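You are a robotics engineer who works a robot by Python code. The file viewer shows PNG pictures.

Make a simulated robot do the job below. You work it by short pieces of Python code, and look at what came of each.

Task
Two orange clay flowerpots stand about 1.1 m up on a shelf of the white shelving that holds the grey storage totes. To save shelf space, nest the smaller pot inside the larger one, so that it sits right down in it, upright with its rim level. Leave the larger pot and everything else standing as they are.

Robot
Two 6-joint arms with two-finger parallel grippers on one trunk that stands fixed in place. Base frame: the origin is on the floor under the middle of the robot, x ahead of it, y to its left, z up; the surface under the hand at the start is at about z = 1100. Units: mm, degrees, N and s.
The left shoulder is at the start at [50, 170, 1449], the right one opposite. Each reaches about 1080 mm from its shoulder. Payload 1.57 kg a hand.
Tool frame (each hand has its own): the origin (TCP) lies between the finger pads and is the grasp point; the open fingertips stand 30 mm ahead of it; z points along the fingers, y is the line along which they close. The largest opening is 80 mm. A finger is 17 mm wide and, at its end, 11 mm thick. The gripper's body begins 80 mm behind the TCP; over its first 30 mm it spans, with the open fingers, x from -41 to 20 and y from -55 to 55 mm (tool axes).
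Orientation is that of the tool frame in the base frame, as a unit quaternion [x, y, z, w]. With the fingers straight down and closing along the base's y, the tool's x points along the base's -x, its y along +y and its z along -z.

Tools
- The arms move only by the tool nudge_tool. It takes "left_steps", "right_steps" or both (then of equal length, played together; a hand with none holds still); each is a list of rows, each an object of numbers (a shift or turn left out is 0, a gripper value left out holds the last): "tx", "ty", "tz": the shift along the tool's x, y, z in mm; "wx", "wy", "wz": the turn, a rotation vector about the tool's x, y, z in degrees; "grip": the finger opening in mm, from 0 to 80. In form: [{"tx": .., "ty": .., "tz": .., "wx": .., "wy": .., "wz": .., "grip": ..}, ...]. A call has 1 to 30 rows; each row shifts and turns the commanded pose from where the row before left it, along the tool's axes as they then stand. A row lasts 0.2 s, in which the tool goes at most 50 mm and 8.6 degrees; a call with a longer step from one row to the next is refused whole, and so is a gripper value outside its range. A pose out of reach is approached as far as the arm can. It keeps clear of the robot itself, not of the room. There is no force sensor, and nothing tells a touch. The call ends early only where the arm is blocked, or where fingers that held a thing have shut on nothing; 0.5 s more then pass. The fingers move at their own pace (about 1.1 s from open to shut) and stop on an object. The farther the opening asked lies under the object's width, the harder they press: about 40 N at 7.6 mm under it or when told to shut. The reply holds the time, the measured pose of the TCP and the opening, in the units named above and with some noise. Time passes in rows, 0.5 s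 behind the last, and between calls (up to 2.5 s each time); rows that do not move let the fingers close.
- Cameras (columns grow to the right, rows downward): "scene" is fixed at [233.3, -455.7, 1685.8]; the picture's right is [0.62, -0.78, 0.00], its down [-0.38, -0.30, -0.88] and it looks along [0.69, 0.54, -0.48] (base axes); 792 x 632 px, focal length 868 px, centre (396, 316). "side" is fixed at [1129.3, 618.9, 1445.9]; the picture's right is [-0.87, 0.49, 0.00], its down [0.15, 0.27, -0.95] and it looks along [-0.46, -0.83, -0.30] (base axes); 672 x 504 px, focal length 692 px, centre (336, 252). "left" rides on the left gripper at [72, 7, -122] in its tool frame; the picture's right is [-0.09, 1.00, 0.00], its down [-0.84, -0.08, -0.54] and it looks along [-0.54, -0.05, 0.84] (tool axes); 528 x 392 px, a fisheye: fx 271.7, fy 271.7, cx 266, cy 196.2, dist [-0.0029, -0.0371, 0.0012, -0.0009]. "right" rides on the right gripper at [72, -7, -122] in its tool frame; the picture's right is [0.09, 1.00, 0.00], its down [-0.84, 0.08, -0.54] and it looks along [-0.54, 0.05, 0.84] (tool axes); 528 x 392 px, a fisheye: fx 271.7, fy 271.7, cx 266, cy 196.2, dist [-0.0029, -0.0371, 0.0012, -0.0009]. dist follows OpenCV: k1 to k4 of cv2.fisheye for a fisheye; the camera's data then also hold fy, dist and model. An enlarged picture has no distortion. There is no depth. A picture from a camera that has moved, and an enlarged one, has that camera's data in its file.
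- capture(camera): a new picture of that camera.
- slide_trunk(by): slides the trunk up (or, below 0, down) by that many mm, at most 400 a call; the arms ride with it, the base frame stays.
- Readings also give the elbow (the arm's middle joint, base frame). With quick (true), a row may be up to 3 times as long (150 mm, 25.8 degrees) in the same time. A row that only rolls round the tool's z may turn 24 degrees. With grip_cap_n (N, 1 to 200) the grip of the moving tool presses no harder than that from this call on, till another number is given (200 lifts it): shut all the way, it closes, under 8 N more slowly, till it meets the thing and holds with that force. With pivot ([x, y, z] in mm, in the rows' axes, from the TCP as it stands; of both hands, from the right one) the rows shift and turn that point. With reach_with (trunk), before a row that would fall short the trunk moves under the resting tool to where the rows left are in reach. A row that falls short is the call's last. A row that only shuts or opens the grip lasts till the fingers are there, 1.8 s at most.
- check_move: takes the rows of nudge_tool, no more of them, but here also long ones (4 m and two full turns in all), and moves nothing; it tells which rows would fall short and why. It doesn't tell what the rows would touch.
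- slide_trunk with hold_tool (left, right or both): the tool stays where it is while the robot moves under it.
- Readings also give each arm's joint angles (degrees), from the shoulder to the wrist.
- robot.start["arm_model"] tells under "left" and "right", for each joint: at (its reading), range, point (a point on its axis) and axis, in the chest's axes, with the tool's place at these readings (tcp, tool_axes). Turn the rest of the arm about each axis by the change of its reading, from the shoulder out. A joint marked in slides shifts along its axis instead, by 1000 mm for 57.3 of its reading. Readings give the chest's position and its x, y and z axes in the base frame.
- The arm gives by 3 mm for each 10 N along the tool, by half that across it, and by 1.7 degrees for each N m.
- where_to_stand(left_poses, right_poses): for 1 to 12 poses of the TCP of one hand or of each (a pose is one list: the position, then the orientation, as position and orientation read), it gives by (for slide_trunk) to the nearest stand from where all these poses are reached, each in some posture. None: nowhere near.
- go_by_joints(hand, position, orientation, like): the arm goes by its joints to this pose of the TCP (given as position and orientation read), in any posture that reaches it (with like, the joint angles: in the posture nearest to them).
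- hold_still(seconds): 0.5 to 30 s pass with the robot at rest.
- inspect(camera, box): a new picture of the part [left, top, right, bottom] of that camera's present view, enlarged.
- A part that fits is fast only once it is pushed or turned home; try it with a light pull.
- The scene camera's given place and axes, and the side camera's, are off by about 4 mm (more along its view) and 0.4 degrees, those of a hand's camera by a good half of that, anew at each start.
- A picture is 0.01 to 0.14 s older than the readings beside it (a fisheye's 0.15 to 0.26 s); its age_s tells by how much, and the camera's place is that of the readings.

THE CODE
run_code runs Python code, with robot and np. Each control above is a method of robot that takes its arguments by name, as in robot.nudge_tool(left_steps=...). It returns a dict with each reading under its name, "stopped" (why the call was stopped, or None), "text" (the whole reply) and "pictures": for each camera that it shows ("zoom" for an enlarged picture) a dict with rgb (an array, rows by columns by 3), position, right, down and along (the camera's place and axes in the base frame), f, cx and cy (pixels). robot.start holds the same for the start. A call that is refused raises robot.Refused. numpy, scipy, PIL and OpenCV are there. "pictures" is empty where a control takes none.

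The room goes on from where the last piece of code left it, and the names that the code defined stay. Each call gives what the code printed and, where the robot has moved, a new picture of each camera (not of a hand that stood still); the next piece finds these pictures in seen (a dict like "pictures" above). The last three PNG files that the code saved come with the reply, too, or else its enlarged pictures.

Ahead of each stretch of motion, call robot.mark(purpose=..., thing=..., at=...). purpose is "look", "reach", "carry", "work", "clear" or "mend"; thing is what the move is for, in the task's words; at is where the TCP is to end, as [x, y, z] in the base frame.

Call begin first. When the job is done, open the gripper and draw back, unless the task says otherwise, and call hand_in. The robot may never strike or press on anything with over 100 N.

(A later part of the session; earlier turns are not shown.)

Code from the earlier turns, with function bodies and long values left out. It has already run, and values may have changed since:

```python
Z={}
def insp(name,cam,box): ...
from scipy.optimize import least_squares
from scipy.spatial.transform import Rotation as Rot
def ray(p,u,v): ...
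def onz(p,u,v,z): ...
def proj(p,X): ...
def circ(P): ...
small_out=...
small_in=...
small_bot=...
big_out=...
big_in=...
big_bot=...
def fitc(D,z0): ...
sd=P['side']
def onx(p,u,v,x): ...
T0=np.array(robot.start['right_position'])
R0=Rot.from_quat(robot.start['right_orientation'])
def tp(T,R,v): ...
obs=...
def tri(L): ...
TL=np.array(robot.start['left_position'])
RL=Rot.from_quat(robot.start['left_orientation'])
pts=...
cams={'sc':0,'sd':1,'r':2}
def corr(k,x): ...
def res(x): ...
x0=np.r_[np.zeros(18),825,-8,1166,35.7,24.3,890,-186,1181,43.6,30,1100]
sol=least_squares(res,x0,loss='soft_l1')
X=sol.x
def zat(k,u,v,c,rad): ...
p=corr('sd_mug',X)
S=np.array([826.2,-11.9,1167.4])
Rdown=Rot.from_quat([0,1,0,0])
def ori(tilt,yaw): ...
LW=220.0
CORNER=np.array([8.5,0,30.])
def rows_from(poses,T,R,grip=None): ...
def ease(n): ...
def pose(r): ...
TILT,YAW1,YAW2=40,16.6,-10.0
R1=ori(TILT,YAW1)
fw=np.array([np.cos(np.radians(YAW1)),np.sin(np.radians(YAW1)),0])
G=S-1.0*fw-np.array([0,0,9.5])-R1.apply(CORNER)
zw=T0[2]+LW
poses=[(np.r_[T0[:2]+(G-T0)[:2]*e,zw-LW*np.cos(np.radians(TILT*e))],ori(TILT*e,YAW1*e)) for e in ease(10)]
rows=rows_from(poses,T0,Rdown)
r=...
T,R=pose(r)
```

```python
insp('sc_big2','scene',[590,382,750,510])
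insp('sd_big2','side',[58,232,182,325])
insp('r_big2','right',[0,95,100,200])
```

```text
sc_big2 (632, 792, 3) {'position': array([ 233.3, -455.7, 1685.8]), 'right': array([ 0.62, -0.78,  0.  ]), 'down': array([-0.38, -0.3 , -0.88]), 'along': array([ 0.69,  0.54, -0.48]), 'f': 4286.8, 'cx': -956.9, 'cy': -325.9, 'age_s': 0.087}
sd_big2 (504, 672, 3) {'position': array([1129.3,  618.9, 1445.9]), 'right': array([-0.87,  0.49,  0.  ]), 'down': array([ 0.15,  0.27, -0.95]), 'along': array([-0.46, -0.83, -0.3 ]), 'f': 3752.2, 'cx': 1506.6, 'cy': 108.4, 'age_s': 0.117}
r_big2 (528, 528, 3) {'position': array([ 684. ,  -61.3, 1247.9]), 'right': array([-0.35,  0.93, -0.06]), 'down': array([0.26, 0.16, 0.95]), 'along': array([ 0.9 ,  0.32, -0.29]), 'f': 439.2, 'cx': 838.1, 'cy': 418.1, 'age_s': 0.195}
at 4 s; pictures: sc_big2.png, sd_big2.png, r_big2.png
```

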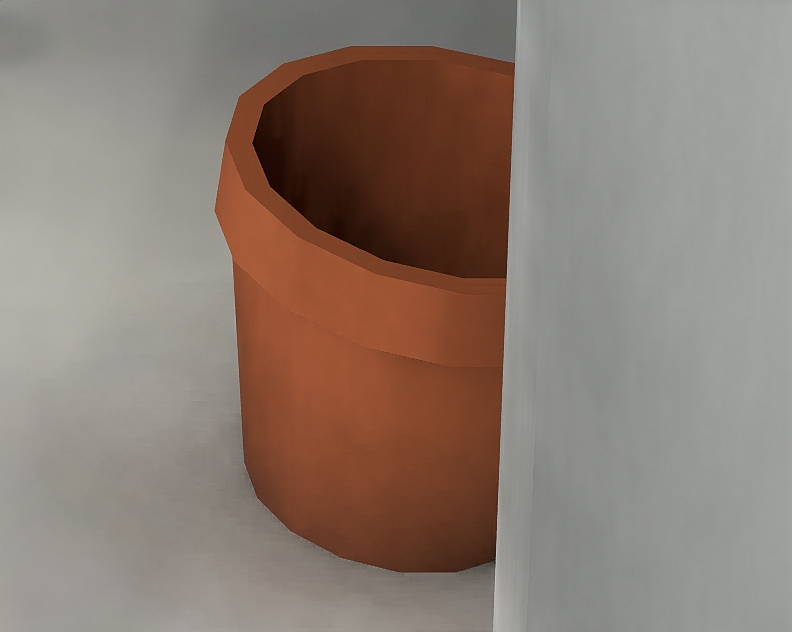

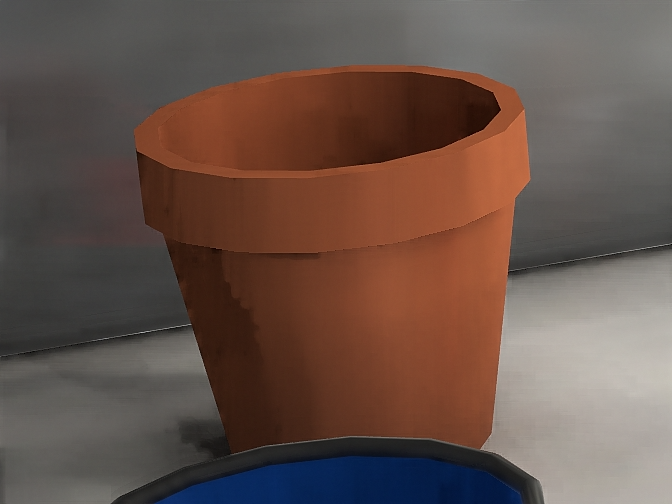

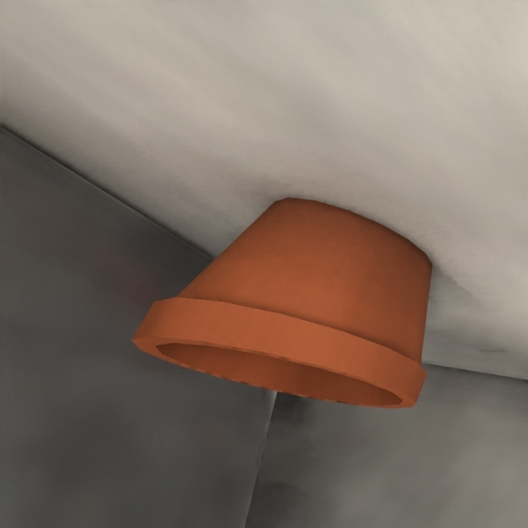

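```python
big2={'sc_big2':[(226,141),(239,96),(283,63),(352,46),(433,46),(247,190),(299,237),(372,274),(459,294)],
'sd_big2':[(135,130),(137,151),(171,168),(232,178),(308,178),(386,170),(454,153),(504,131),(524,108),(515,89),(479,74),(423,66),(354,65),(284,71)]}
big2b={'sc_big2':[(244,463),(257,497),(291,531),(341,557),(401,572),(458,572)]}
def fit_fixed(k,pts,z,rad):
    Q=np.array([onz(corr(k,X),u,v,z) for u,v in pts])[:,:2]; c0=circ(Q)
    c=least_squares(lambda c:np.linalg.norm(Q-c,axis=1)-rad,c0[:2]).x
    an=np.arctan2(Q[:,1]-c[1],Q[:,0]-c[0]); m=np.exp(16j*an).mean()
    print(k,'free',c0,'fixed',c,'phase',np.degrees(np.angle(m))/16,abs(m)); return c
for k in big2: fit_fixed(k,big2[k],1182.0,43.86)
fit_fixed('sc_big2',big2b['sc_big2'],1101,29.7)
fit_fixed('r_a',[(134,307),(150,283),(190,264),(247,256),(306,261),(355,279),(384,304),(390,331),(377,355),(349,372),(312,381),(271,383),(230,381),(191,371),(159,355),(137,333)],1167.4,35.82)
fit_fixed('r_a',[(210,101),(232,84),(265,75),(300,79),(330,94),(347,116)],1101,24.38)
for k,v,uv in [('sc_a',(8.5,40,30),(226,260)),('sd_a',(8.5,-40,30),(191,139)),('sd_a',(-8.5,40,30),(371,194)),('r_a',(8.5,-40,30),(110,340)),('r_a',(8.5,40,30),(402,368))]:
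    p=corr(k,X); Xp=tp(T,R,v); q=proj(p,Xp)[0]; d=(Xp-p['position'])@p['along']; print(k,v,q,(np.array(uv)-q)*d/p['f'])
print('corner',tp(T,R,CORNER),'S',S)
Z['sc_full']=seen['scene'];Z['sd_full']=seen['side']
p=corr('r_big2',X); print('tote base',onz(p,0,124,1101),onz(p,215,258,1101))
p=corr('sd_big2',X); print('tote base',onz(p,0,356,1101),onz(p,670,246,1101))
def ony(p,u,v,y):
    o,d=ray(p,u,v); return o+d*(y-o[1])/d[1]
p=corr('sc_full',X)
for y in(-300,-320,-340): print(y,ony(p,672,232,y),ony(p,722,186,y),ony(p,699,285,y),ony(p,686,630,y))
p=corr('sd_full',X)
for y in(-320,-350,-380): print(y,ony(p,274,48,y),ony(p,258,250,y))
insp('sc_tote','scene',[592,150,792,310])
insp('r_tote','right',[0,100,130,360])
```

```text
sc_big2 free [ 966.57 -243.07   44.1     0.17] fixed [ 966.44 -242.8 ] phase 3.4445652604509696 0.9843911891846581
sd_big2 free [ 966.55 -243.33   43.82    0.27] fixed [ 966.56 -243.34] phase 3.3314581761883635 0.9813998048354637
sc_big2 free [ 966.83 -242.64   30.05    0.03] fixed [ 966.42 -242.59] phase 3.9558162149737486 0.9899214166972641
r_a free [825.27 -12.    36.33   0.38] fixed [825.26 -12.01] phase 4.9424931792080775 0.9595716488628733
r_a free [824.26 -11.89  24.54   0.06] fixed [824.07 -11.95] phase 5.613480374430822 0.9727687547163821
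sc_a (8.5, 40, 30) [224.52 269.04] [ 0.37 -2.24]
sd_a (8.5, -40, 30) [200.   143.34] [-2.41 -1.16]
sd_a (-8.5, 40, 30) [373.06 195.51] [-0.5  -0.37]
r_a (8.5, -40, 30) [115.82 337.77] [-1.61  0.62]
r_a (8.5, 40, 30) [400.04 363.22] [0.56 1.35]
corner [ 823.78  -12.48 1173.67] S [ 826.2  -11.9 1167.4]
tote base [ 935.78 -343.25 1101.  ] [1028.84 -342.15 1101.  ]
tote base [1034.07 -345.16 1101.  ] [ 860.77 -342.83 1101.  ]
-300 [ 690.83 -300.   1488.97] [ 768.87 -300.   1493.79] [ 758.69 -300.   1427.92] [ 929.57 -300.    950.48]
-320 [ 632.92 -320.   1513.93] [ 701.1  -320.   1518.15] [ 692.21 -320.   1460.6 ] [ 841.49 -320.   1043.5 ]
-340 [ 575.01 -340.   1538.89] [ 633.33 -340.   1542.5 ] [ 625.72 -340.   1493.28] [ 753.41 -340.   1136.51]
-320 [ 710.68 -320.   1427.26] [ 746.5 -320.  1132.4]
-350 [ 697.22 -350.   1426.59] [ 734.19 -350.   1122.3 ]
-380 [ 683.77 -380.   1425.92] [ 721.88 -380.   1112.2 ]
sc_tote (632, 792, 3) {'position': array([ 233.3, -455.7, 1685.8]), 'right': array([ 0.62, -0.78,  0.  ]), 'down': array([-0.38, -0.3 , -0.88]), 'along': array([ 0.69,  0.54, -0.48]), 'f': 3429.4, 'cx': -772.2, 'cy': 655.7, 'age_s': 0.087}
r_tote (528, 528, 3) {'position': array([ 684. ,  -61.3, 1247.9]), 'right': array([-0.35,  0.93, -0.06]), 'down': array([0.26, 0.16, 0.95]), 'along': array([ 0.9 ,  0.32, -0.29]), 'f': 187.0, 'cx': 400.9, 'cy': 126.8, 'age_s': 0.195}
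at 4 s; pictures: sc_tote.png, r_tote.png
```

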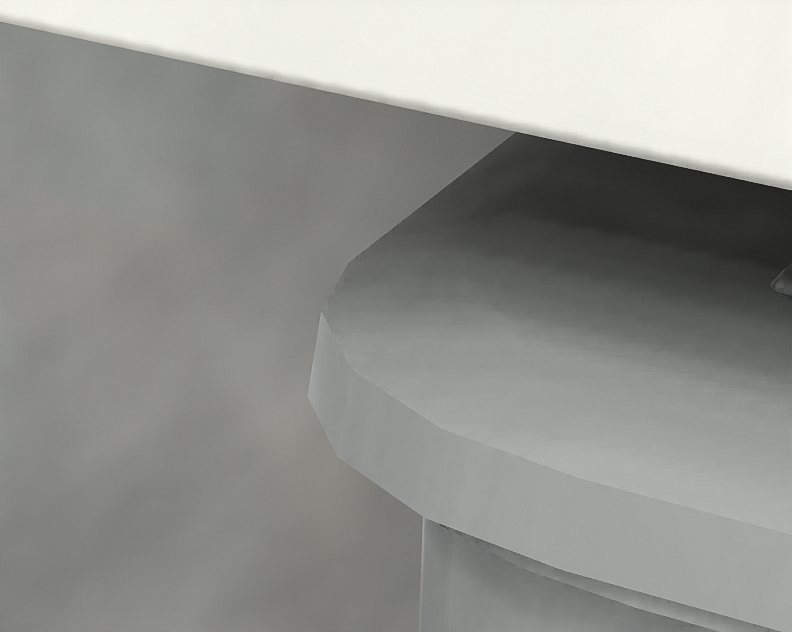

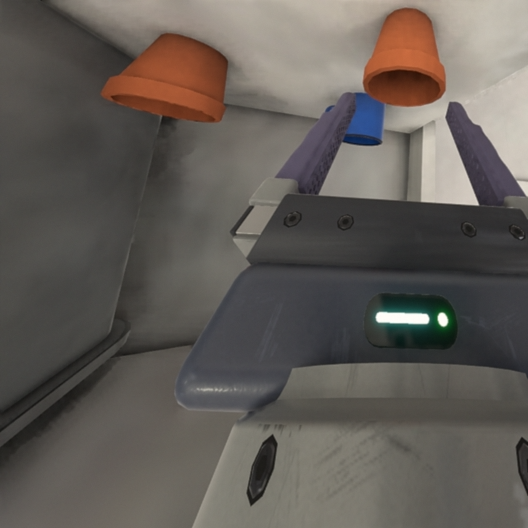

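```python
B=np.array([966.5,-243.0,1182.0])
p=corr('sc_wrist',X)
print('rail end',ony(p,160,186,-170))
for uv,y in(((115,148),-158),((152,129),-158),((221,152),-182),((190,168),-182),((185,348),-182),((215,331),-182),((112,328),-158)): print('bracket',uv,ony(p,*uv,y))
print('wrist top',ony(p,450,164,-170))
print('cable hub',onx(p,580,315,794), 'cable',onx(p,452,375,730))
p=corr('sc_full',X)
a=onz(p,232,470,1101); b=onz(p,520,631,1101); print('front',a,b)
for xf in(680,687,695): print(xf,'upper lower edge',onx(p,178,68,xf),onx(p,500,137,xf),onx(p,790,197,xf),'top',onx(p,790,168,xf))
# tote lid edge as a line along x
def plane(p,a,b):
    o,d1=ray(p,*a);_,d2=ray(p,*b); n=np.cross(d1,d2); n/=np.linalg.norm(n); return n,n@o
n1,c1=plane(corr('sc_tote',X),(348,263),(517,131)); n2,c2=plane(corr('r_tote',X),(0,446),(125,343))
for x in(720,800,950):
    print('lid',x,np.linalg.solve(np.array([n1[1:],n2[1:]]),[c1-n1[0]*x,c2-n2[0]*x]))
insp('sc_br','scene',[190,245,430,437])
insp('sc_corner','scene',[200,440,320,536])
insp('sc_ucorner','scene',[130,0,290,128])
```

```text
rail end [ 661.83 -170.   1509.64]
bracket (115, 148) [ 661.54 -158.   1515.95]
bracket (152, 129) [ 675.81 -158.   1516.63]
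bracket (221, 152) [ 667.13 -182.   1518.32]
bracket (190, 168) [ 655.17 -182.   1517.93]
bracket (185, 348) [ 655.74 -182.   1476.52]
bracket (215, 331) [ 667.75 -182.   1476.64]
bracket (112, 328) [ 661.8  -158.   1473.38]
wrist top [ 798.03 -170.   1478.45]
cable hub [ 794.   -212.9  1447.65] cable [ 730.   -210.15 1452.  ]
front [ 698.93  129.79 1101.  ] [ 700.61 -222.21 1101.  ]
680 upper lower edge [ 680.    112.52 1527.5 ] [ 680.   -189.11 1526.81] [ 680.  -360.5 1527.5] top [ 680.   -357.49 1542.14]
687 upper lower edge [ 687.    121.45 1525.02] [ 687.   -184.89 1524.31] [ 687.   -358.97 1525.02] top [ 687.   -355.91 1539.88]
695 upper lower edge [ 695.    131.66 1522.17] [ 695.   -180.08 1521.45] [ 695.   -357.23 1522.17] top [ 695.   -354.11 1537.3 ]
lid 720 [-335.16 1538.24]
lid 800 [-321.96 1522.4 ]
lid 950 [-297.23 1492.69]
sc_br (632, 792, 3) {'position': array([ 233.3, -455.7, 1685.8]), 'right': array([ 0.62, -0.78,  0.  ]), 'down': array([-0.38, -0.3 , -0.88]), 'along': array([ 0.69,  0.54, -0.48]), 'f': 2857.8, 'cx': 679.1, 'cy': 233.7, 'age_s': 0.087}
sc_corner (632, 792, 3) {'position': array([ 233.3, -455.7, 1685.8]), 'right': array([ 0.62, -0.78,  0.  ]), 'down': array([-0.38, -0.3 , -0.88]), 'along': array([ 0.69,  0.54, -0.48]), 'f': 5715.7, 'cx': 1291.3, 'cy': -816.3, 'age_s': 0.087}
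sc_ucorner (632, 792, 3) {'position': array([ 233.3, -455.7, 1685.8]), 'right': array([ 0.62, -0.78,  0.  ]), 'down': array([-0.38, -0.3 , -0.88]), 'along': array([ 0.69,  0.54, -0.48]), 'f': 4286.8, 'cx': 1314.4, 'cy': 1560.2, 'age_s': 0.087}
at 4 s; pictures: sc_br.png, sc_corner.png, sc_ucorner.png
```

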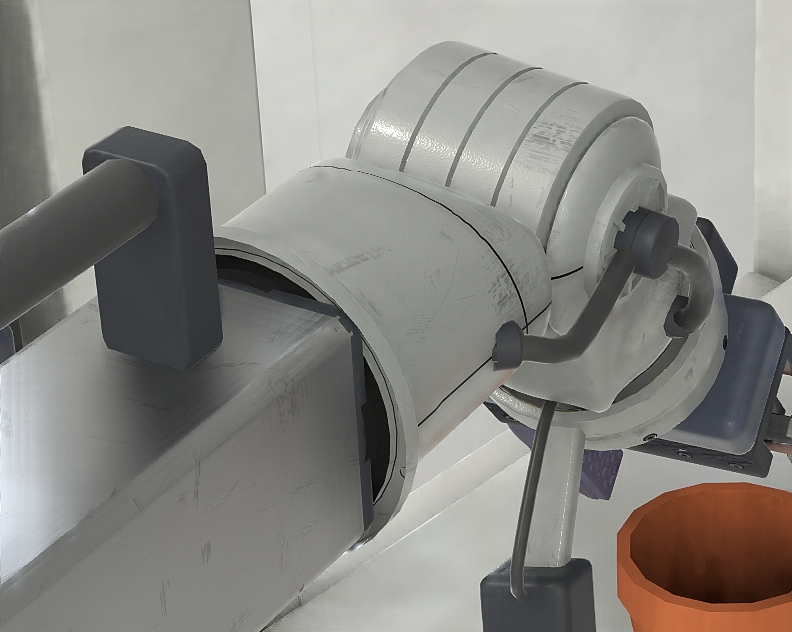

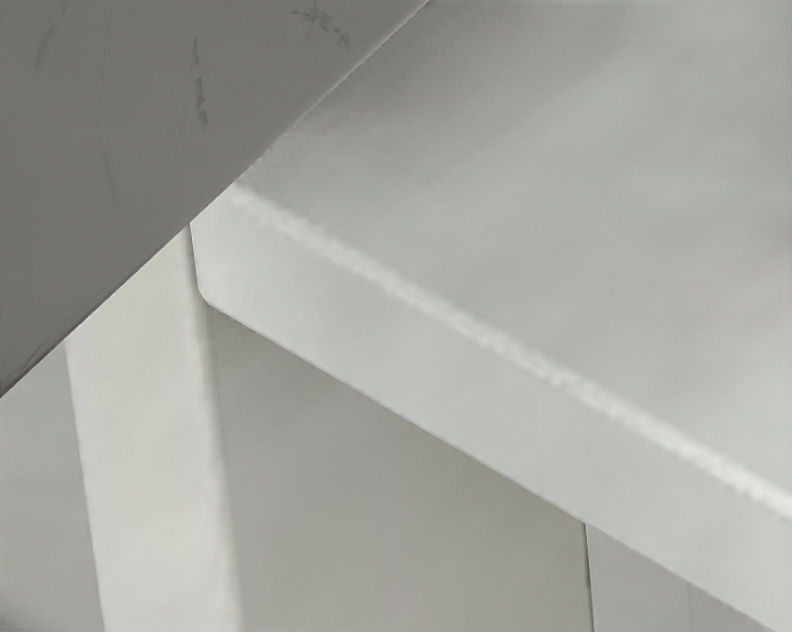

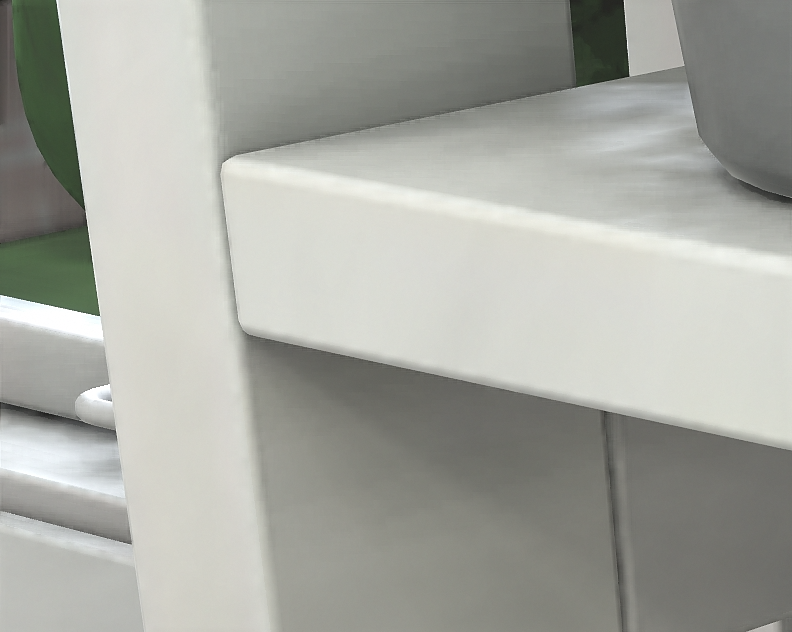

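```python
robot.mark(purpose='reach',thing='smaller flowerpot',at=[812,-16,1186])
r=robot.slide_trunk(by=-16.5); print(r['right_position'],r['stopped'])
r=robot.nudge_tool(right_steps=[{'grip':0}],grip_cap_n=20); print(r['text'])
T,R=pose(r); Tg,Rg=T,R
print('corner',tp(T,R,CORNER))
insp('sc_a','scene',[345,375,485,485])
insp('sd_a','side',[240,275,372,375])
insp('r_a','right',[170,40,370,240])
```

```text
[811.6, -17.0, 1186.0] None
clock: 6.3
left_position: [650.4, 169.9, 1133.5]
left_orientation: [0.0, 1.0, 0.001, -0.001]
left_grip_width: 80.1
left_joint angles: [0.0, 0.0, 5.4, 6.1, 0.0, -90.0, 0.0]
left_elbow: [554.5, 169.9, 1353.1]
right_position: [811.5, -17.1, 1185.9]
right_orientation: [-0.135, 0.93, 0.05, 0.338]
right_grip_width: 70.0
right_joint angles: [-10.2, 0.0, 5.5, 8.0, 5.4, -50.2, -8.2]
right_elbow: [578.0, -71.4, 1355.0]
right joints allow a turn about the tool's z of: [180.0, -160.0]
trunk travel left (down, up): [-860.0, 110.0]
chest position: [-0.1, 0.6, 1354.3]
chest axes: [[1.0, 0.0, -0.0004], [0.0, 1.0, -0.0002], [0.0004, 0.0002, 1.0]]
corner [ 823.71  -13.42 1157.45]
sc_a (632, 792, 3) {'position': array([ 233.3, -455.7, 1685.8]), 'right': array([ 0.62, -0.78,  0.  ]), 'down': array([-0.38, -0.3 , -0.88]), 'along': array([ 0.69,  0.54, -0.48]), 'f': 4911.5, 'cx': 288.5, 'cy': -328.9, 'age_s': 0.112}
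sd_a (504, 672, 3) {'position': array([1129.3,  618.9, 1445.9]), 'right': array([-0.87,  0.49,  0.  ]), 'down': array([ 0.15,  0.27, -0.95]), 'along': array([-0.46, -0.83, -0.3 ]), 'f': 3489.5, 'cx': 487.2, 'cy': -115.9, 'age_s': 0.076}
r_a (528, 528, 3) {'position': array([ 684.9,  -61.9, 1231.2]), 'right': array([-0.35,  0.93, -0.06]), 'down': array([0.26, 0.16, 0.95]), 'along': array([ 0.9 ,  0.32, -0.3 ]), 'f': 594.0, 'cx': 251.9, 'cy': 420.2, 'age_s': 0.187}
at 6 s; pictures: scene, right, left, side, sc_a.png, sd_a.png, r_a.png
```

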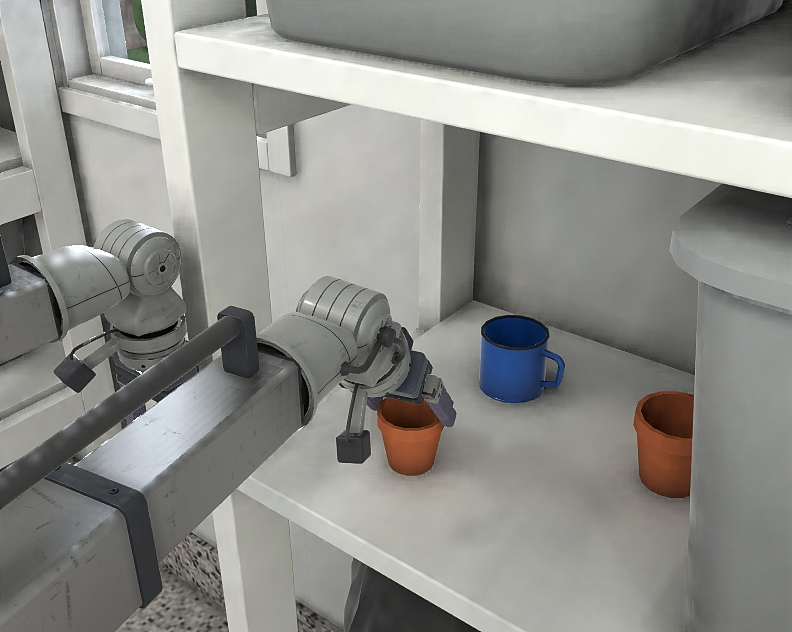

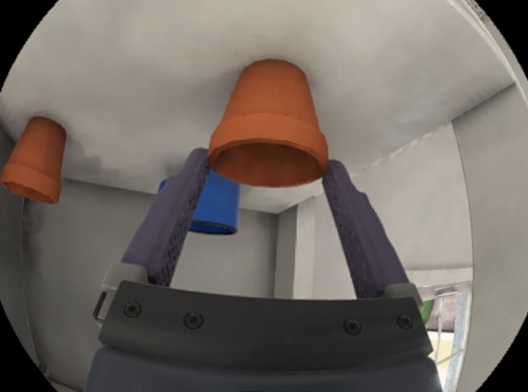

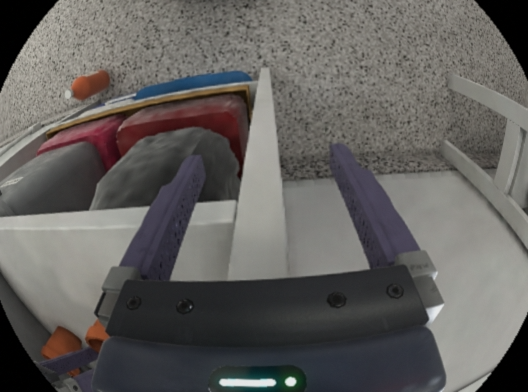

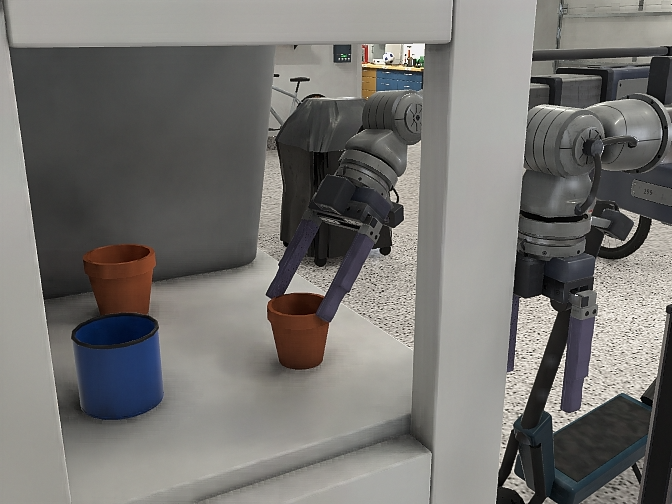

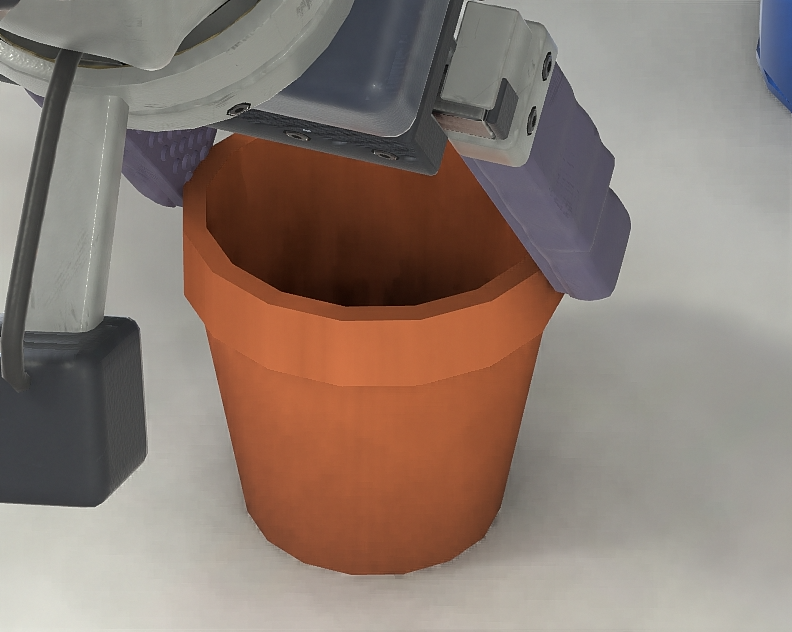

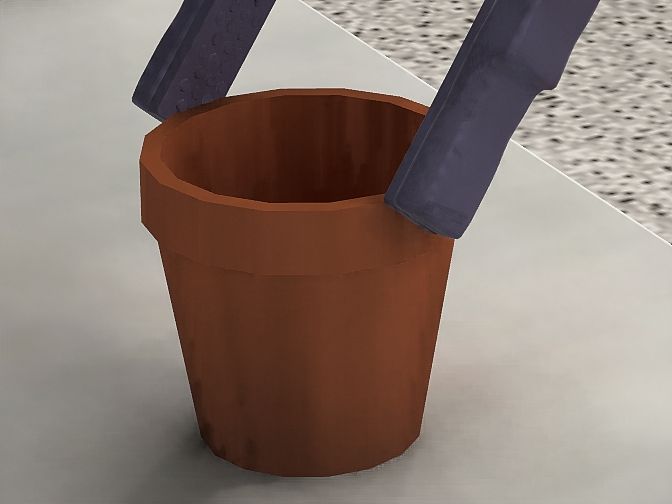

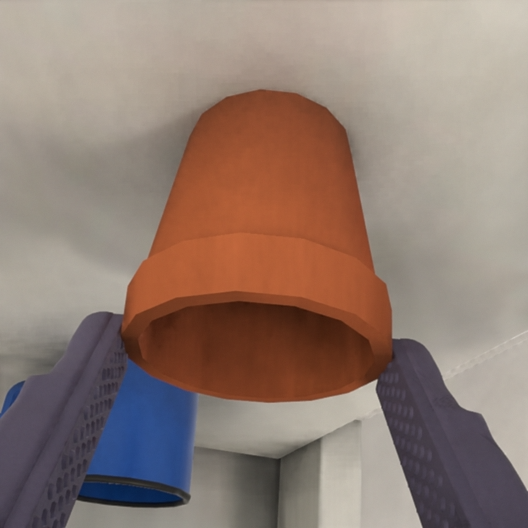

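```python
Z['r_grip']=Z['r_a']
robot.mark(purpose='carry',thing='smaller flowerpot',at=[952,-241,1212])
r=robot.slide_trunk(by=78); print(r['text'])
T,R=pose(r)
insp('sc_a','scene',[345,305,485,415])
insp('sd_a','side',[236,205,368,305])
insp('r_a','right',[170,40,370,240])
```

```text
clock: 7.8
left_position: [652.9, 169.7, 1211.6]
left_orientation: [0.0, 1.0, 0.001, -0.001]
left_grip_width: 80.1
left_joint angles: [0.0, 0.0, 5.4, 6.1, 0.0, -90.1, 0.0]
left_elbow: [550.2, 170.6, 1432.6]
right_position: [811.9, -15.8, 1263.9]
right_orientation: [-0.135, 0.93, 0.05, 0.338]
right_grip_width: 69.9
right_joint angles: [-10.3, 0.0, 5.5, 8.0, 5.3, -50.3, -8.2]
right_elbow: [576.0, -77.4, 1432.5]
trunk travel left (down, up): [-938.0, 32.0]
chest position: [2.3, 0.4, 1432.3]
chest axes: [[1.0, 0.0, -0.0008], [0.0, 1.0, -0.0002], [0.0008, 0.0002, 1.0]]
sc_a (632, 792, 3) {'position': array([ 233.3, -455.7, 1685.8]), 'right': array([ 0.62, -0.78,  0.  ]), 'down': array([-0.38, -0.3 , -0.88]), 'along': array([ 0.69,  0.54, -0.48]), 'f': 4911.5, 'cx': 288.5, 'cy': 67.1, 'age_s': 0.11}
sd_a (504, 672, 3) {'position': array([1129.3,  618.9, 1445.9]), 'right': array([-0.87,  0.49,  0.  ]), 'down': array([ 0.15,  0.27, -0.95]), 'along': array([-0.46, -0.83, -0.3 ]), 'f': 3489.5, 'cx': 507.4, 'cy': 236.9, 'age_s': 0.074}
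r_a (528, 528, 3) {'position': array([ 685.9,  -60.8, 1309.3]), 'right': array([-0.35,  0.93, -0.06]), 'down': array([0.26, 0.16, 0.95]), 'along': array([ 0.9 ,  0.32, -0.3 ]), 'f': 594.0, 'cx': 251.9, 'cy': 420.2, 'age_s': 0.185}
at 8 s; pictures: scene, right, left, side, sc_a.png, sd_a.png, r_a.png
```

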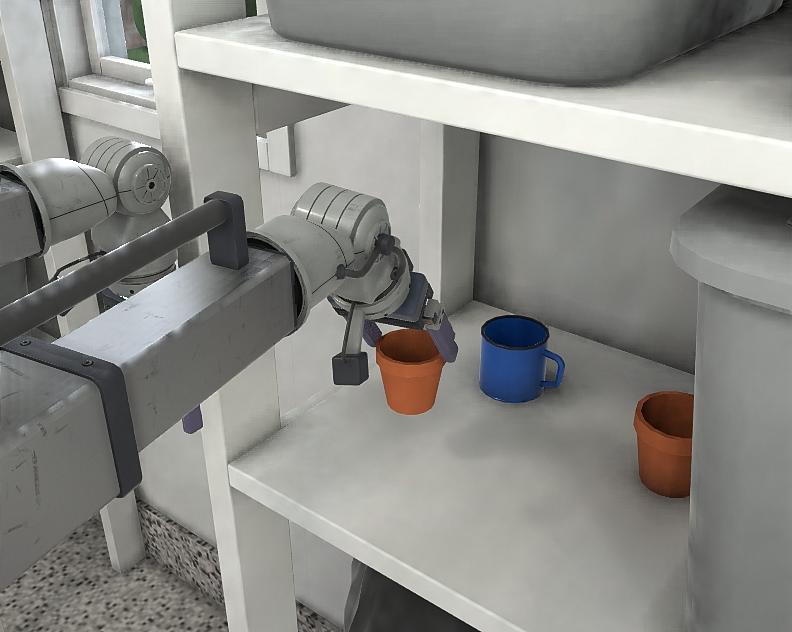

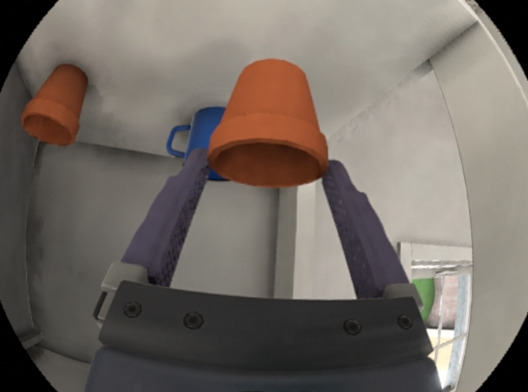

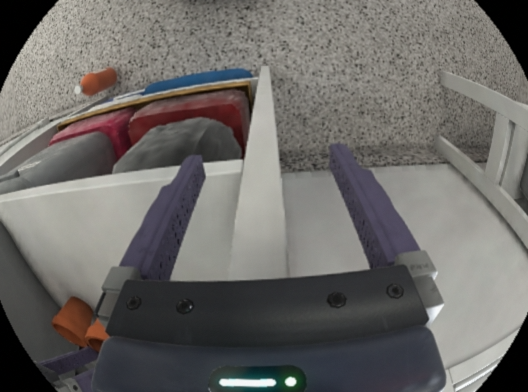

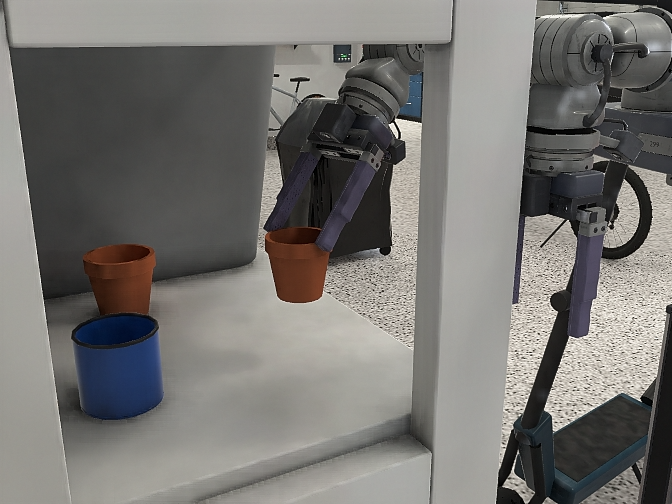

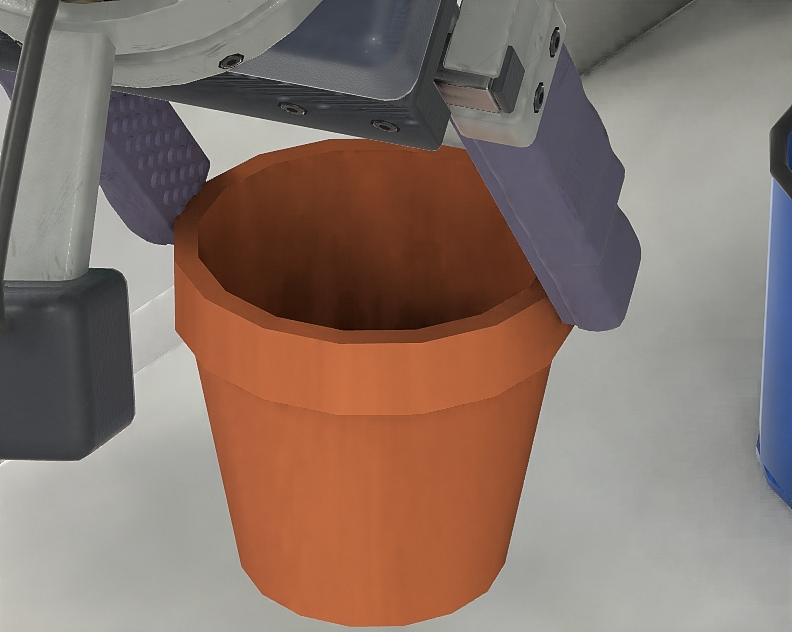

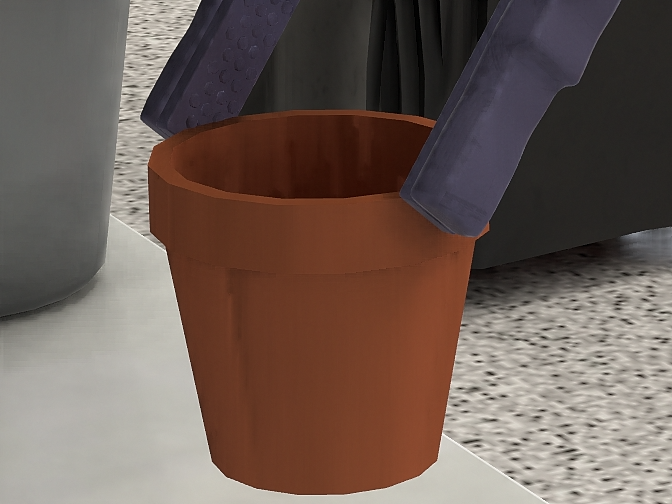

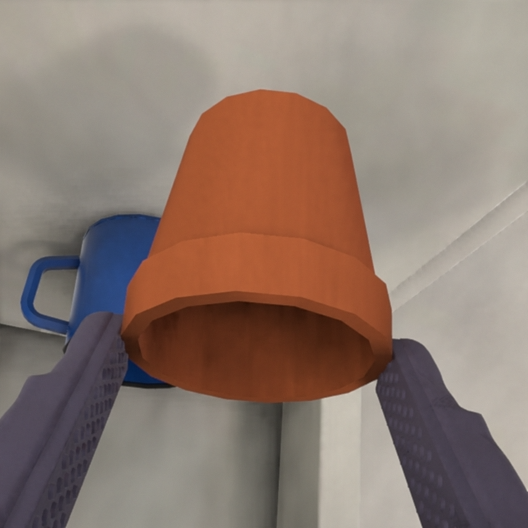

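```python
HS=66.4
def fitpot(sets,c0):
    # sets: (picture, depth under rim, radius, points)
    def res(x):
        n=np.array([np.radians(x[3]),np.radians(x[4]),1.]); n/=np.linalg.norm(n); out=[]
        for k,h,rad,pts in sets:
            p=corr(k,X); c=x[:3]-n*h
            for u,v in pts:
                o,d=ray(p,u,v); Q=o+d*((c-o)@n)/(d@n); out.append(np.linalg.norm(Q-c)-rad)
        return np.array(out)
    s=least_squares(res,np.r_[c0,0,0],loss='soft_l1',f_scale=.4); print('pot',s.x,np.std(s.fun)); return s.x
x=fitpot([('sc_a',0,35.82,[(175,259),(203,298),(263,329),(341,343),(422,341),(496,325),(262,154),(331,139)]),
('sc_a',HS,24.38,[(242,567),(261,594),(301,616),(351,627),(405,626),(454,613),(488,591),(505,563)]),
('sd_a',0,35.82,[(148,165),(153,146),(167,184),(212,198),(276,205),(345,205),(298,110),(362,110)]),
('sd_a',HS,24.38,[(211,460),(227,477),(257,489),(300,495),(346,494),(390,488),(422,476),(438,460)])],[826,-12,1245])
print('expected from grasp', S+(T-Tg))
rim_t=R.inv().apply(x[:3]-T); ax_t=R1.inv().apply([0,0,1.]); print('rim in tool',rim_t, Rg.inv().apply(S-Tg))
rim_t[1]=0
bot_t=rim_t-HS*ax_t
YAW2=-7.9
zw=T[2]+LW*np.cos(np.radians(TILT))
b0=tp(T,R1,bot_t)
def ss(u): u=np.clip(u,0,1); return u*u*(3-2*u)
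N=16; poses=[]
for i in range(1,N+1):
    e=ss(i/13); tl=TILT+7.5*(ss(i/6)-ss((i-11)/5))
    Ri=ori(tl,YAW1+(YAW2-YAW1)*e)
    xy=b0[:2]+(B-b0)[:2]*e-Ri.apply(bot_t)[:2]
    Ti=np.r_[xy,zw-LW*np.cos(np.radians(tl))]; poses.append((Ti,Ri))
    print(i,round(tl,1),'bottom-B',tp(Ti,Ri,bot_t)-B,'wrist',tp(Ti,Ri,[0,0,-LW]))
rows=rows_from(poses,T,R1)
print(robot.check_move(right_steps=rows)['text'])
```

```text
pot [ 826.57  -11.44 1244.76    0.14    0.02] 0.20321532530062947
expected from grasp [ 826.6  -10.6 1245.4]
rim in tool [ 0.56 -0.03 24.5 ] [-0.05  0.76 24.18]
1 40.6 bottom-B [-137.57  227.68   -2.1 ] wrist [ 676.06  -59.7  1432.43]
2 41.9 bottom-B [-131.01  216.82    1.83] wrist [ 675.89  -69.06 1432.43]
3 43.8 bottom-B [-121.01  200.27    7.16] wrist [ 677.11  -82.5  1432.43]
4 45.6 bottom-B [-108.33  179.29   12.74] wrist [ 680.94  -98.38 1432.43]
5 46.9 bottom-B [-93.75 155.16  17.18] wrist [ 688.51 -115.43 1432.43]
6 47.5 bottom-B [-78.02 129.12  19.  ] wrist [ 700.88 -132.8  1432.43]
7 47.5 bottom-B [-61.9  102.45  19.  ] wrist [ 716.29 -150.21 1432.43]
8 47.5 bottom-B [-46.17  76.42  19.  ] wrist [ 731.78 -167.19 1432.43]
9 47.5 bottom-B [-31.59  52.28  19.  ] wrist [ 746.52 -182.93 1432.43]
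10 47.5 bottom-B [-18.92  31.31  19.  ] wrist [ 759.64 -196.61 1432.43]
11 47.5 bottom-B [-8.92 14.76 19.  ] wrist [ 770.19 -207.43 1432.43]
12 46.7 bottom-B [-2.36  3.9  16.45] wrist [ 780.34 -214.94 1432.43]
13 44.9 bottom-B [ 0.    0.   10.56] wrist [ 790.5  -218.58 1432.43]
14 42.6 bottom-B [0.   0.   3.86] wrist [ 799.83 -219.87 1432.43]
15 40.8 bottom-B [ 0.    0.   -1.47] wrist [ 807.85 -220.98 1432.43]
16 40.0 bottom-B [ 0.    0.   -3.63] wrist [ 811.26 -221.46 1432.43]
every row is in reach
at 8 s; pictures: scene, side
```

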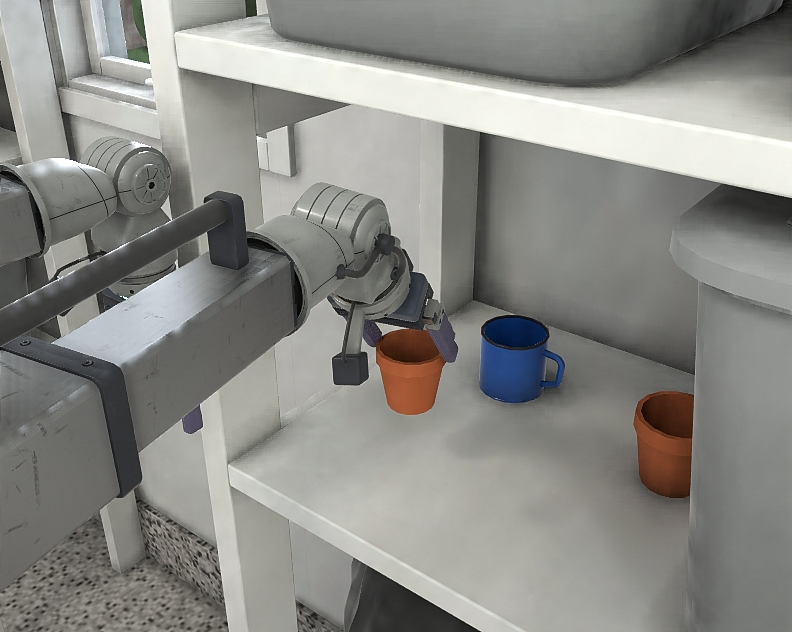

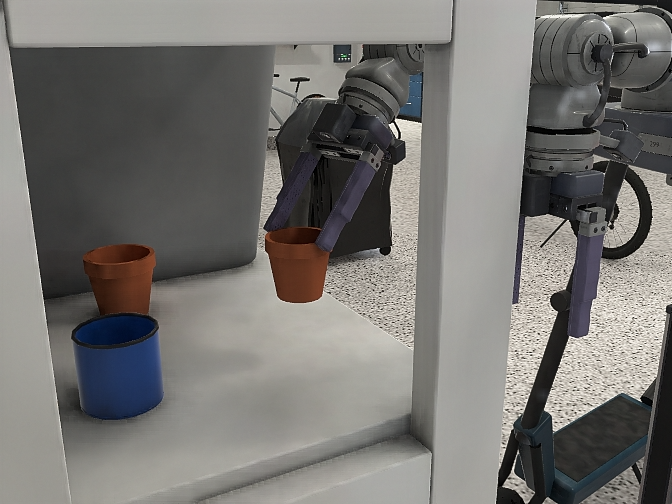

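```python
robot.mark(purpose='carry',thing='smaller flowerpot',at=[951,-241,1212])
r=robot.nudge_tool(right_steps=rows); print(r['text'])
T,R=pose(r); R2=ori(TILT,YAW2)
print('rim-B',tp(T,R,rim_t)-B,'bot-B',tp(T,R,bot_t)-B,(R*R2.inv()).as_rotvec(degrees=True))
insp('sc_a','scene',[590,315,780,467])
insp('sd_a','side',[35,175,195,295])
insp('r_a','right',[170,10,370,210])
```

```text
clock: 11.9
left_position: [652.5, 169.3, 1211.6]
left_orientation: [0.0, 1.0, 0.001, -0.001]
left_grip_width: 80.1
left_joint angles: [0.0, 0.0, 5.4, 6.1, 0.0, -90.0, 0.0]
left_elbow: [552.0, 170.8, 1434.5]
right_position: [951.7, -242.1, 1263.6]
right_orientation: [0.065, 0.937, -0.023, 0.343]
right_grip_width: 69.9
right_joint angles: [3.9, 0.0, 9.2, 11.5, -3.1, -49.9, 5.0]
right_elbow: [708.2, -214.9, 1433.9]
right joints allow a turn about the tool's z of: [160.0, -170.0]
trunk travel left (down, up): [-938.0, 32.0]
chest position: [2.4, -0.0, 1432.3]
chest axes: [[1.0, 0.0, -0.0009], [0.0, 1.0, 0.0001], [0.0009, -0.0001, 1.0]]
rim-B [ 0.44 -1.19 62.52] bot-B [ 0.69 -1.12 -3.88] [ 0.06 -0.22 -0.01]
sc_a (632, 792, 3) {'position': array([ 233.3, -455.7, 1685.8]), 'right': array([ 0.62, -0.78,  0.  ]), 'down': array([-0.38, -0.3 , -0.88]), 'along': array([ 0.69,  0.54, -0.48]), 'f': 3609.9, 'cx': -805.6, 'cy': 4.2, 'age_s': 0.064}
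sd_a (504, 672, 3) {'position': array([1129.3,  618.9, 1445.9]), 'right': array([-0.87,  0.49,  0.  ]), 'down': array([ 0.15,  0.27, -0.95]), 'along': array([-0.46, -0.83, -0.3 ]), 'f': 2907.9, 'cx': 1264.2, 'cy': 323.4, 'age_s': 0.094}
r_a (528, 528, 3) {'position': array([ 815.4, -229.7, 1308.9]), 'right': array([ 0.06,  1.  , -0.06]), 'down': array([0.3 , 0.04, 0.95]), 'along': array([ 0.95, -0.08, -0.29]), 'f': 551.7, 'cx': 251.7, 'cy': 496.2, 'age_s': 0.172}
at 12 s; pictures: scene, right, side, sc_a.png, sd_a.png, r_a.png
```

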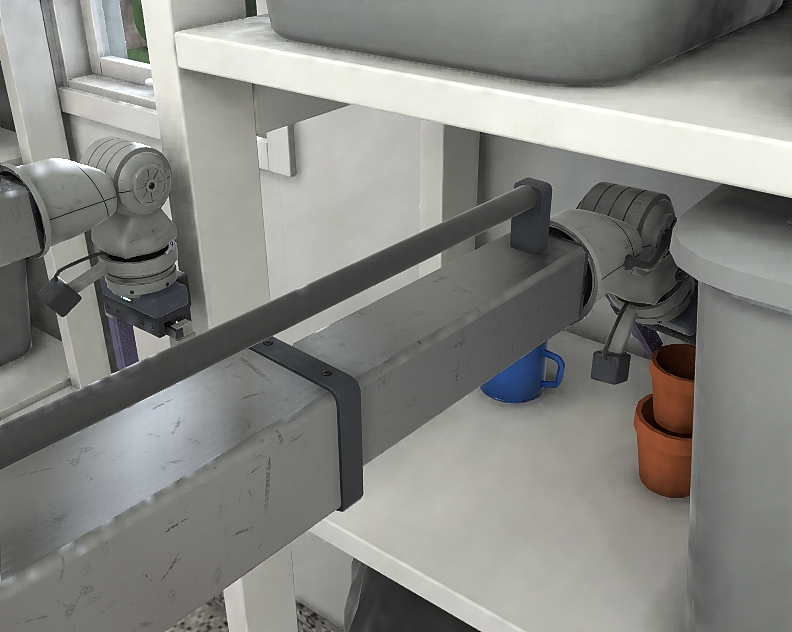

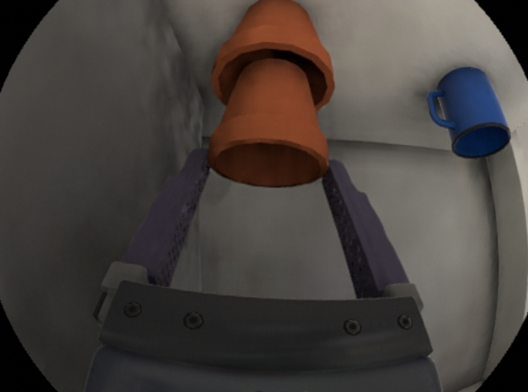

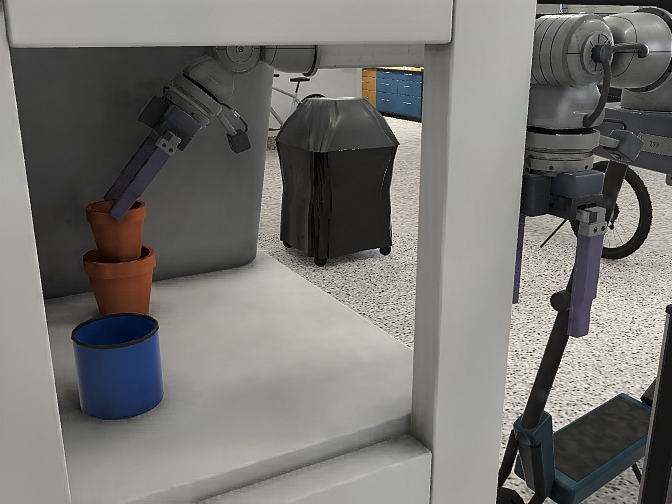

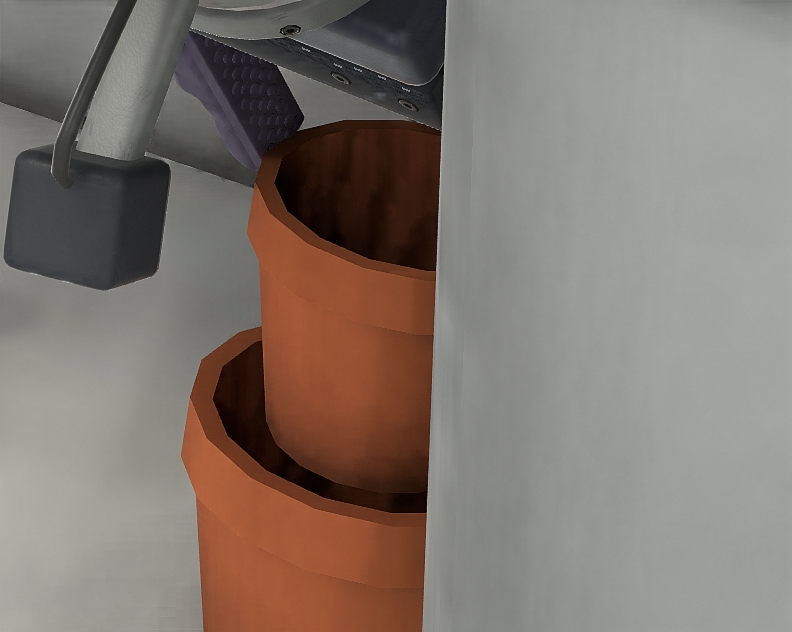

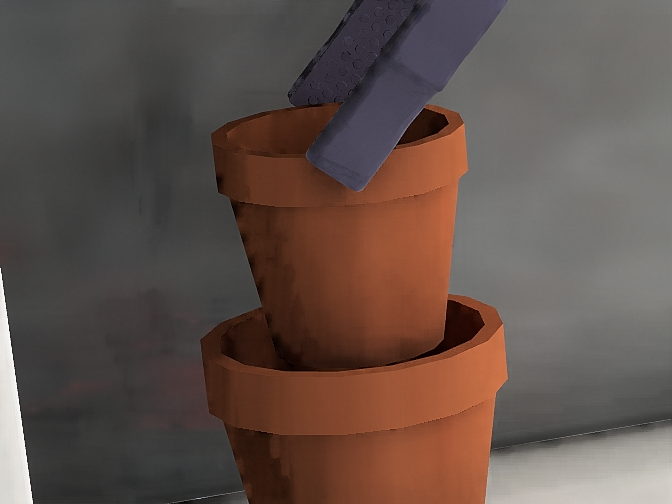

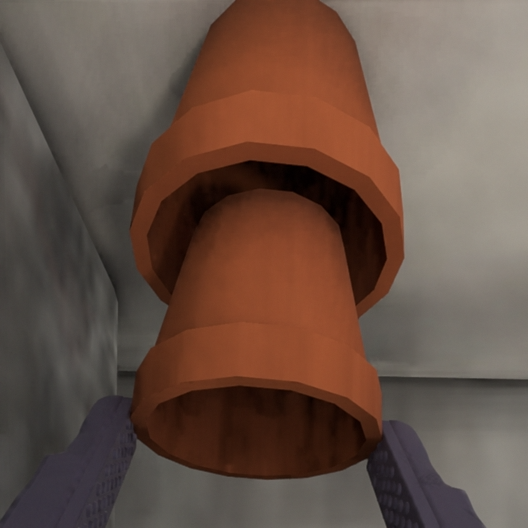

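```python
sm={'sc_a':[(254,183),(272,218),(309,248),(360,268),(420,280),(342,120),(292,131)],
'sd_a':[(211,134),(213,146),(236,155),(277,159),(422,144),(452,134),(465,122),(457,112),(431,105),(229,122)],
'r_a':[(132,418),(147,396),(185,381),(238,376),(295,380),(342,395),(372,418),(381,440),(342,471),(308,477),(268,479),(228,476),(188,468),(155,455),(135,438)]}
bg={'sc_a':[(190,398),(202,360),(240,331),(207,438),(251,478),(313,508),(387,526)],
'sd_a':[(201,340),(203,358),(229,371),(276,379),(335,378),(395,372),(448,359),(487,342),(503,323),(495,307),(468,296)],
'r_a':[(131,233),(142,189),(186,155),(250,142),(317,150),(372,180),(401,221),(404,259),(388,294),(138,270)]}
x=fitpot([(k,0,35.82,sm[k]) for k in('sc_a','sd_a')],[966,-243,1245])
for k in sm:
    a=fit_fixed(k,sm[k],x[2],35.82); b=fit_fixed(k,bg[k],1182,43.86); print('  small-big',a-b)
p=corr('sd_a',X); print('finger corner',ony(p,357,192,-243+35+6), tp(T,R,(8.5,41,30)))
```

```text
pot [ 964.92 -242.14 1244.6     0.01    0.04] 0.5099232090754506
sc_a free [ 964.43 -241.98   35.98    0.31] fixed [ 964.31 -241.81] phase 4.12150153315742 0.895312476721552
sc_a free [ 966.73 -243.01   44.14    0.07] fixed [ 966.47 -242.78] phase 3.3042803050193292 0.9769010058013299
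  small-big [-2.16  0.97]
sd_a free [ 965.21 -242.61   36.01    0.37] fixed [ 965.22 -242.53] phase 5.543482422333567 0.9046317124614407
sd_a free [ 966.61 -242.76   44.11    0.34] fixed [ 966.59 -242.52] phase 3.9907816400209666 0.9540115084730817
  small-big [-1.38 -0.01]
r_a free [ 964.12 -243.79   36.12    0.48] fixed [ 964.1  -243.83] phase 3.3892957541312905 0.9334472541355073
r_a free [ 965.16 -243.91   44.01    0.41] fixed [ 964.99 -243.88] phase 3.167715997115297 0.9547403177503151
  small-big [-0.89  0.06]
finger corner [ 969.43 -202.   1235.44] [ 970.1  -203.22 1235.26]
at 12 s; pictures: none, as the robot has not moved
```

```python
robot.mark(purpose='carry',thing='smaller flowerpot',at=[953,-242,1212])
r=robot.nudge_tool(right_steps=rows_from([(T+np.array([1.6,-0.2,0]),R2)],T,R2)); print(r['right_position'],r['stopped'])
r=robot.slide_trunk(by=-52); print(r['text'])
T,R=pose(r)
insp('sc_a','scene',[610,365,742,470])
insp('sd_a','side',[62,218,174,302])
insp('r_a','right',[170,40,370,240])
```

```text
[952.5, -242.4, 1262.3] None
clock: 14.0
left_position: [652.9, 170.1, 1159.2]
left_orientation: [0.0, 1.0, 0.001, -0.001]
left_grip_width: 80.1
left_joint angles: [0.0, 0.0, 5.4, 6.1, 0.0, -90.0, 0.0]
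left_elbow: [551.2, 170.6, 1380.0]
right_position: [952.7, -241.4, 1210.7]
right_orientation: [0.064, 0.937, -0.023, 0.343]
right_grip_width: 69.9
right_joint angles: [4.0, 0.0, 9.2, 11.5, -3.1, -49.9, 5.0]
right_elbow: [710.5, -215.7, 1379.6]
trunk travel left (down, up): [-886.0, 84.0]
chest position: [1.1, -0.2, 1379.3]
chest axes: [[1.0, 0.0, -0.0009], [0.0, 1.0, 0.0001], [0.0009, -0.0001, 1.0]]
sc_a (632, 792, 3) {'position': array([ 233.3, -455.7, 1685.8]), 'right': array([ 0.62, -0.78,  0.  ]), 'down': array([-0.38, -0.3 , -0.88]), 'along': array([ 0.69,  0.54, -0.48]), 'f': 5209.2, 'cx': -1284.0, 'cy': -293.0, 'age_s': 0.115}
sd_a (504, 672, 3) {'position': array([1129.3,  618.9, 1445.9]), 'right': array([-0.87,  0.49,  0.  ]), 'down': array([ 0.15,  0.27, -0.95]), 'along': array([-0.46, -0.83, -0.3 ]), 'f': 4154.2, 'cx': 1644.0, 'cy': 204.0, 'age_s': 0.079}
r_a (528, 528, 3) {'position': array([ 818.4, -229.9, 1256.5]), 'right': array([ 0.06,  1.  , -0.06]), 'down': array([0.3 , 0.04, 0.95]), 'along': array([ 0.95, -0.08, -0.29]), 'f': 594.0, 'cx': 251.9, 'cy': 420.2, 'age_s': 0.191}
at 14 s; pictures: scene, right, left, side, sc_a.png, sd_a.png, r_a.png
```

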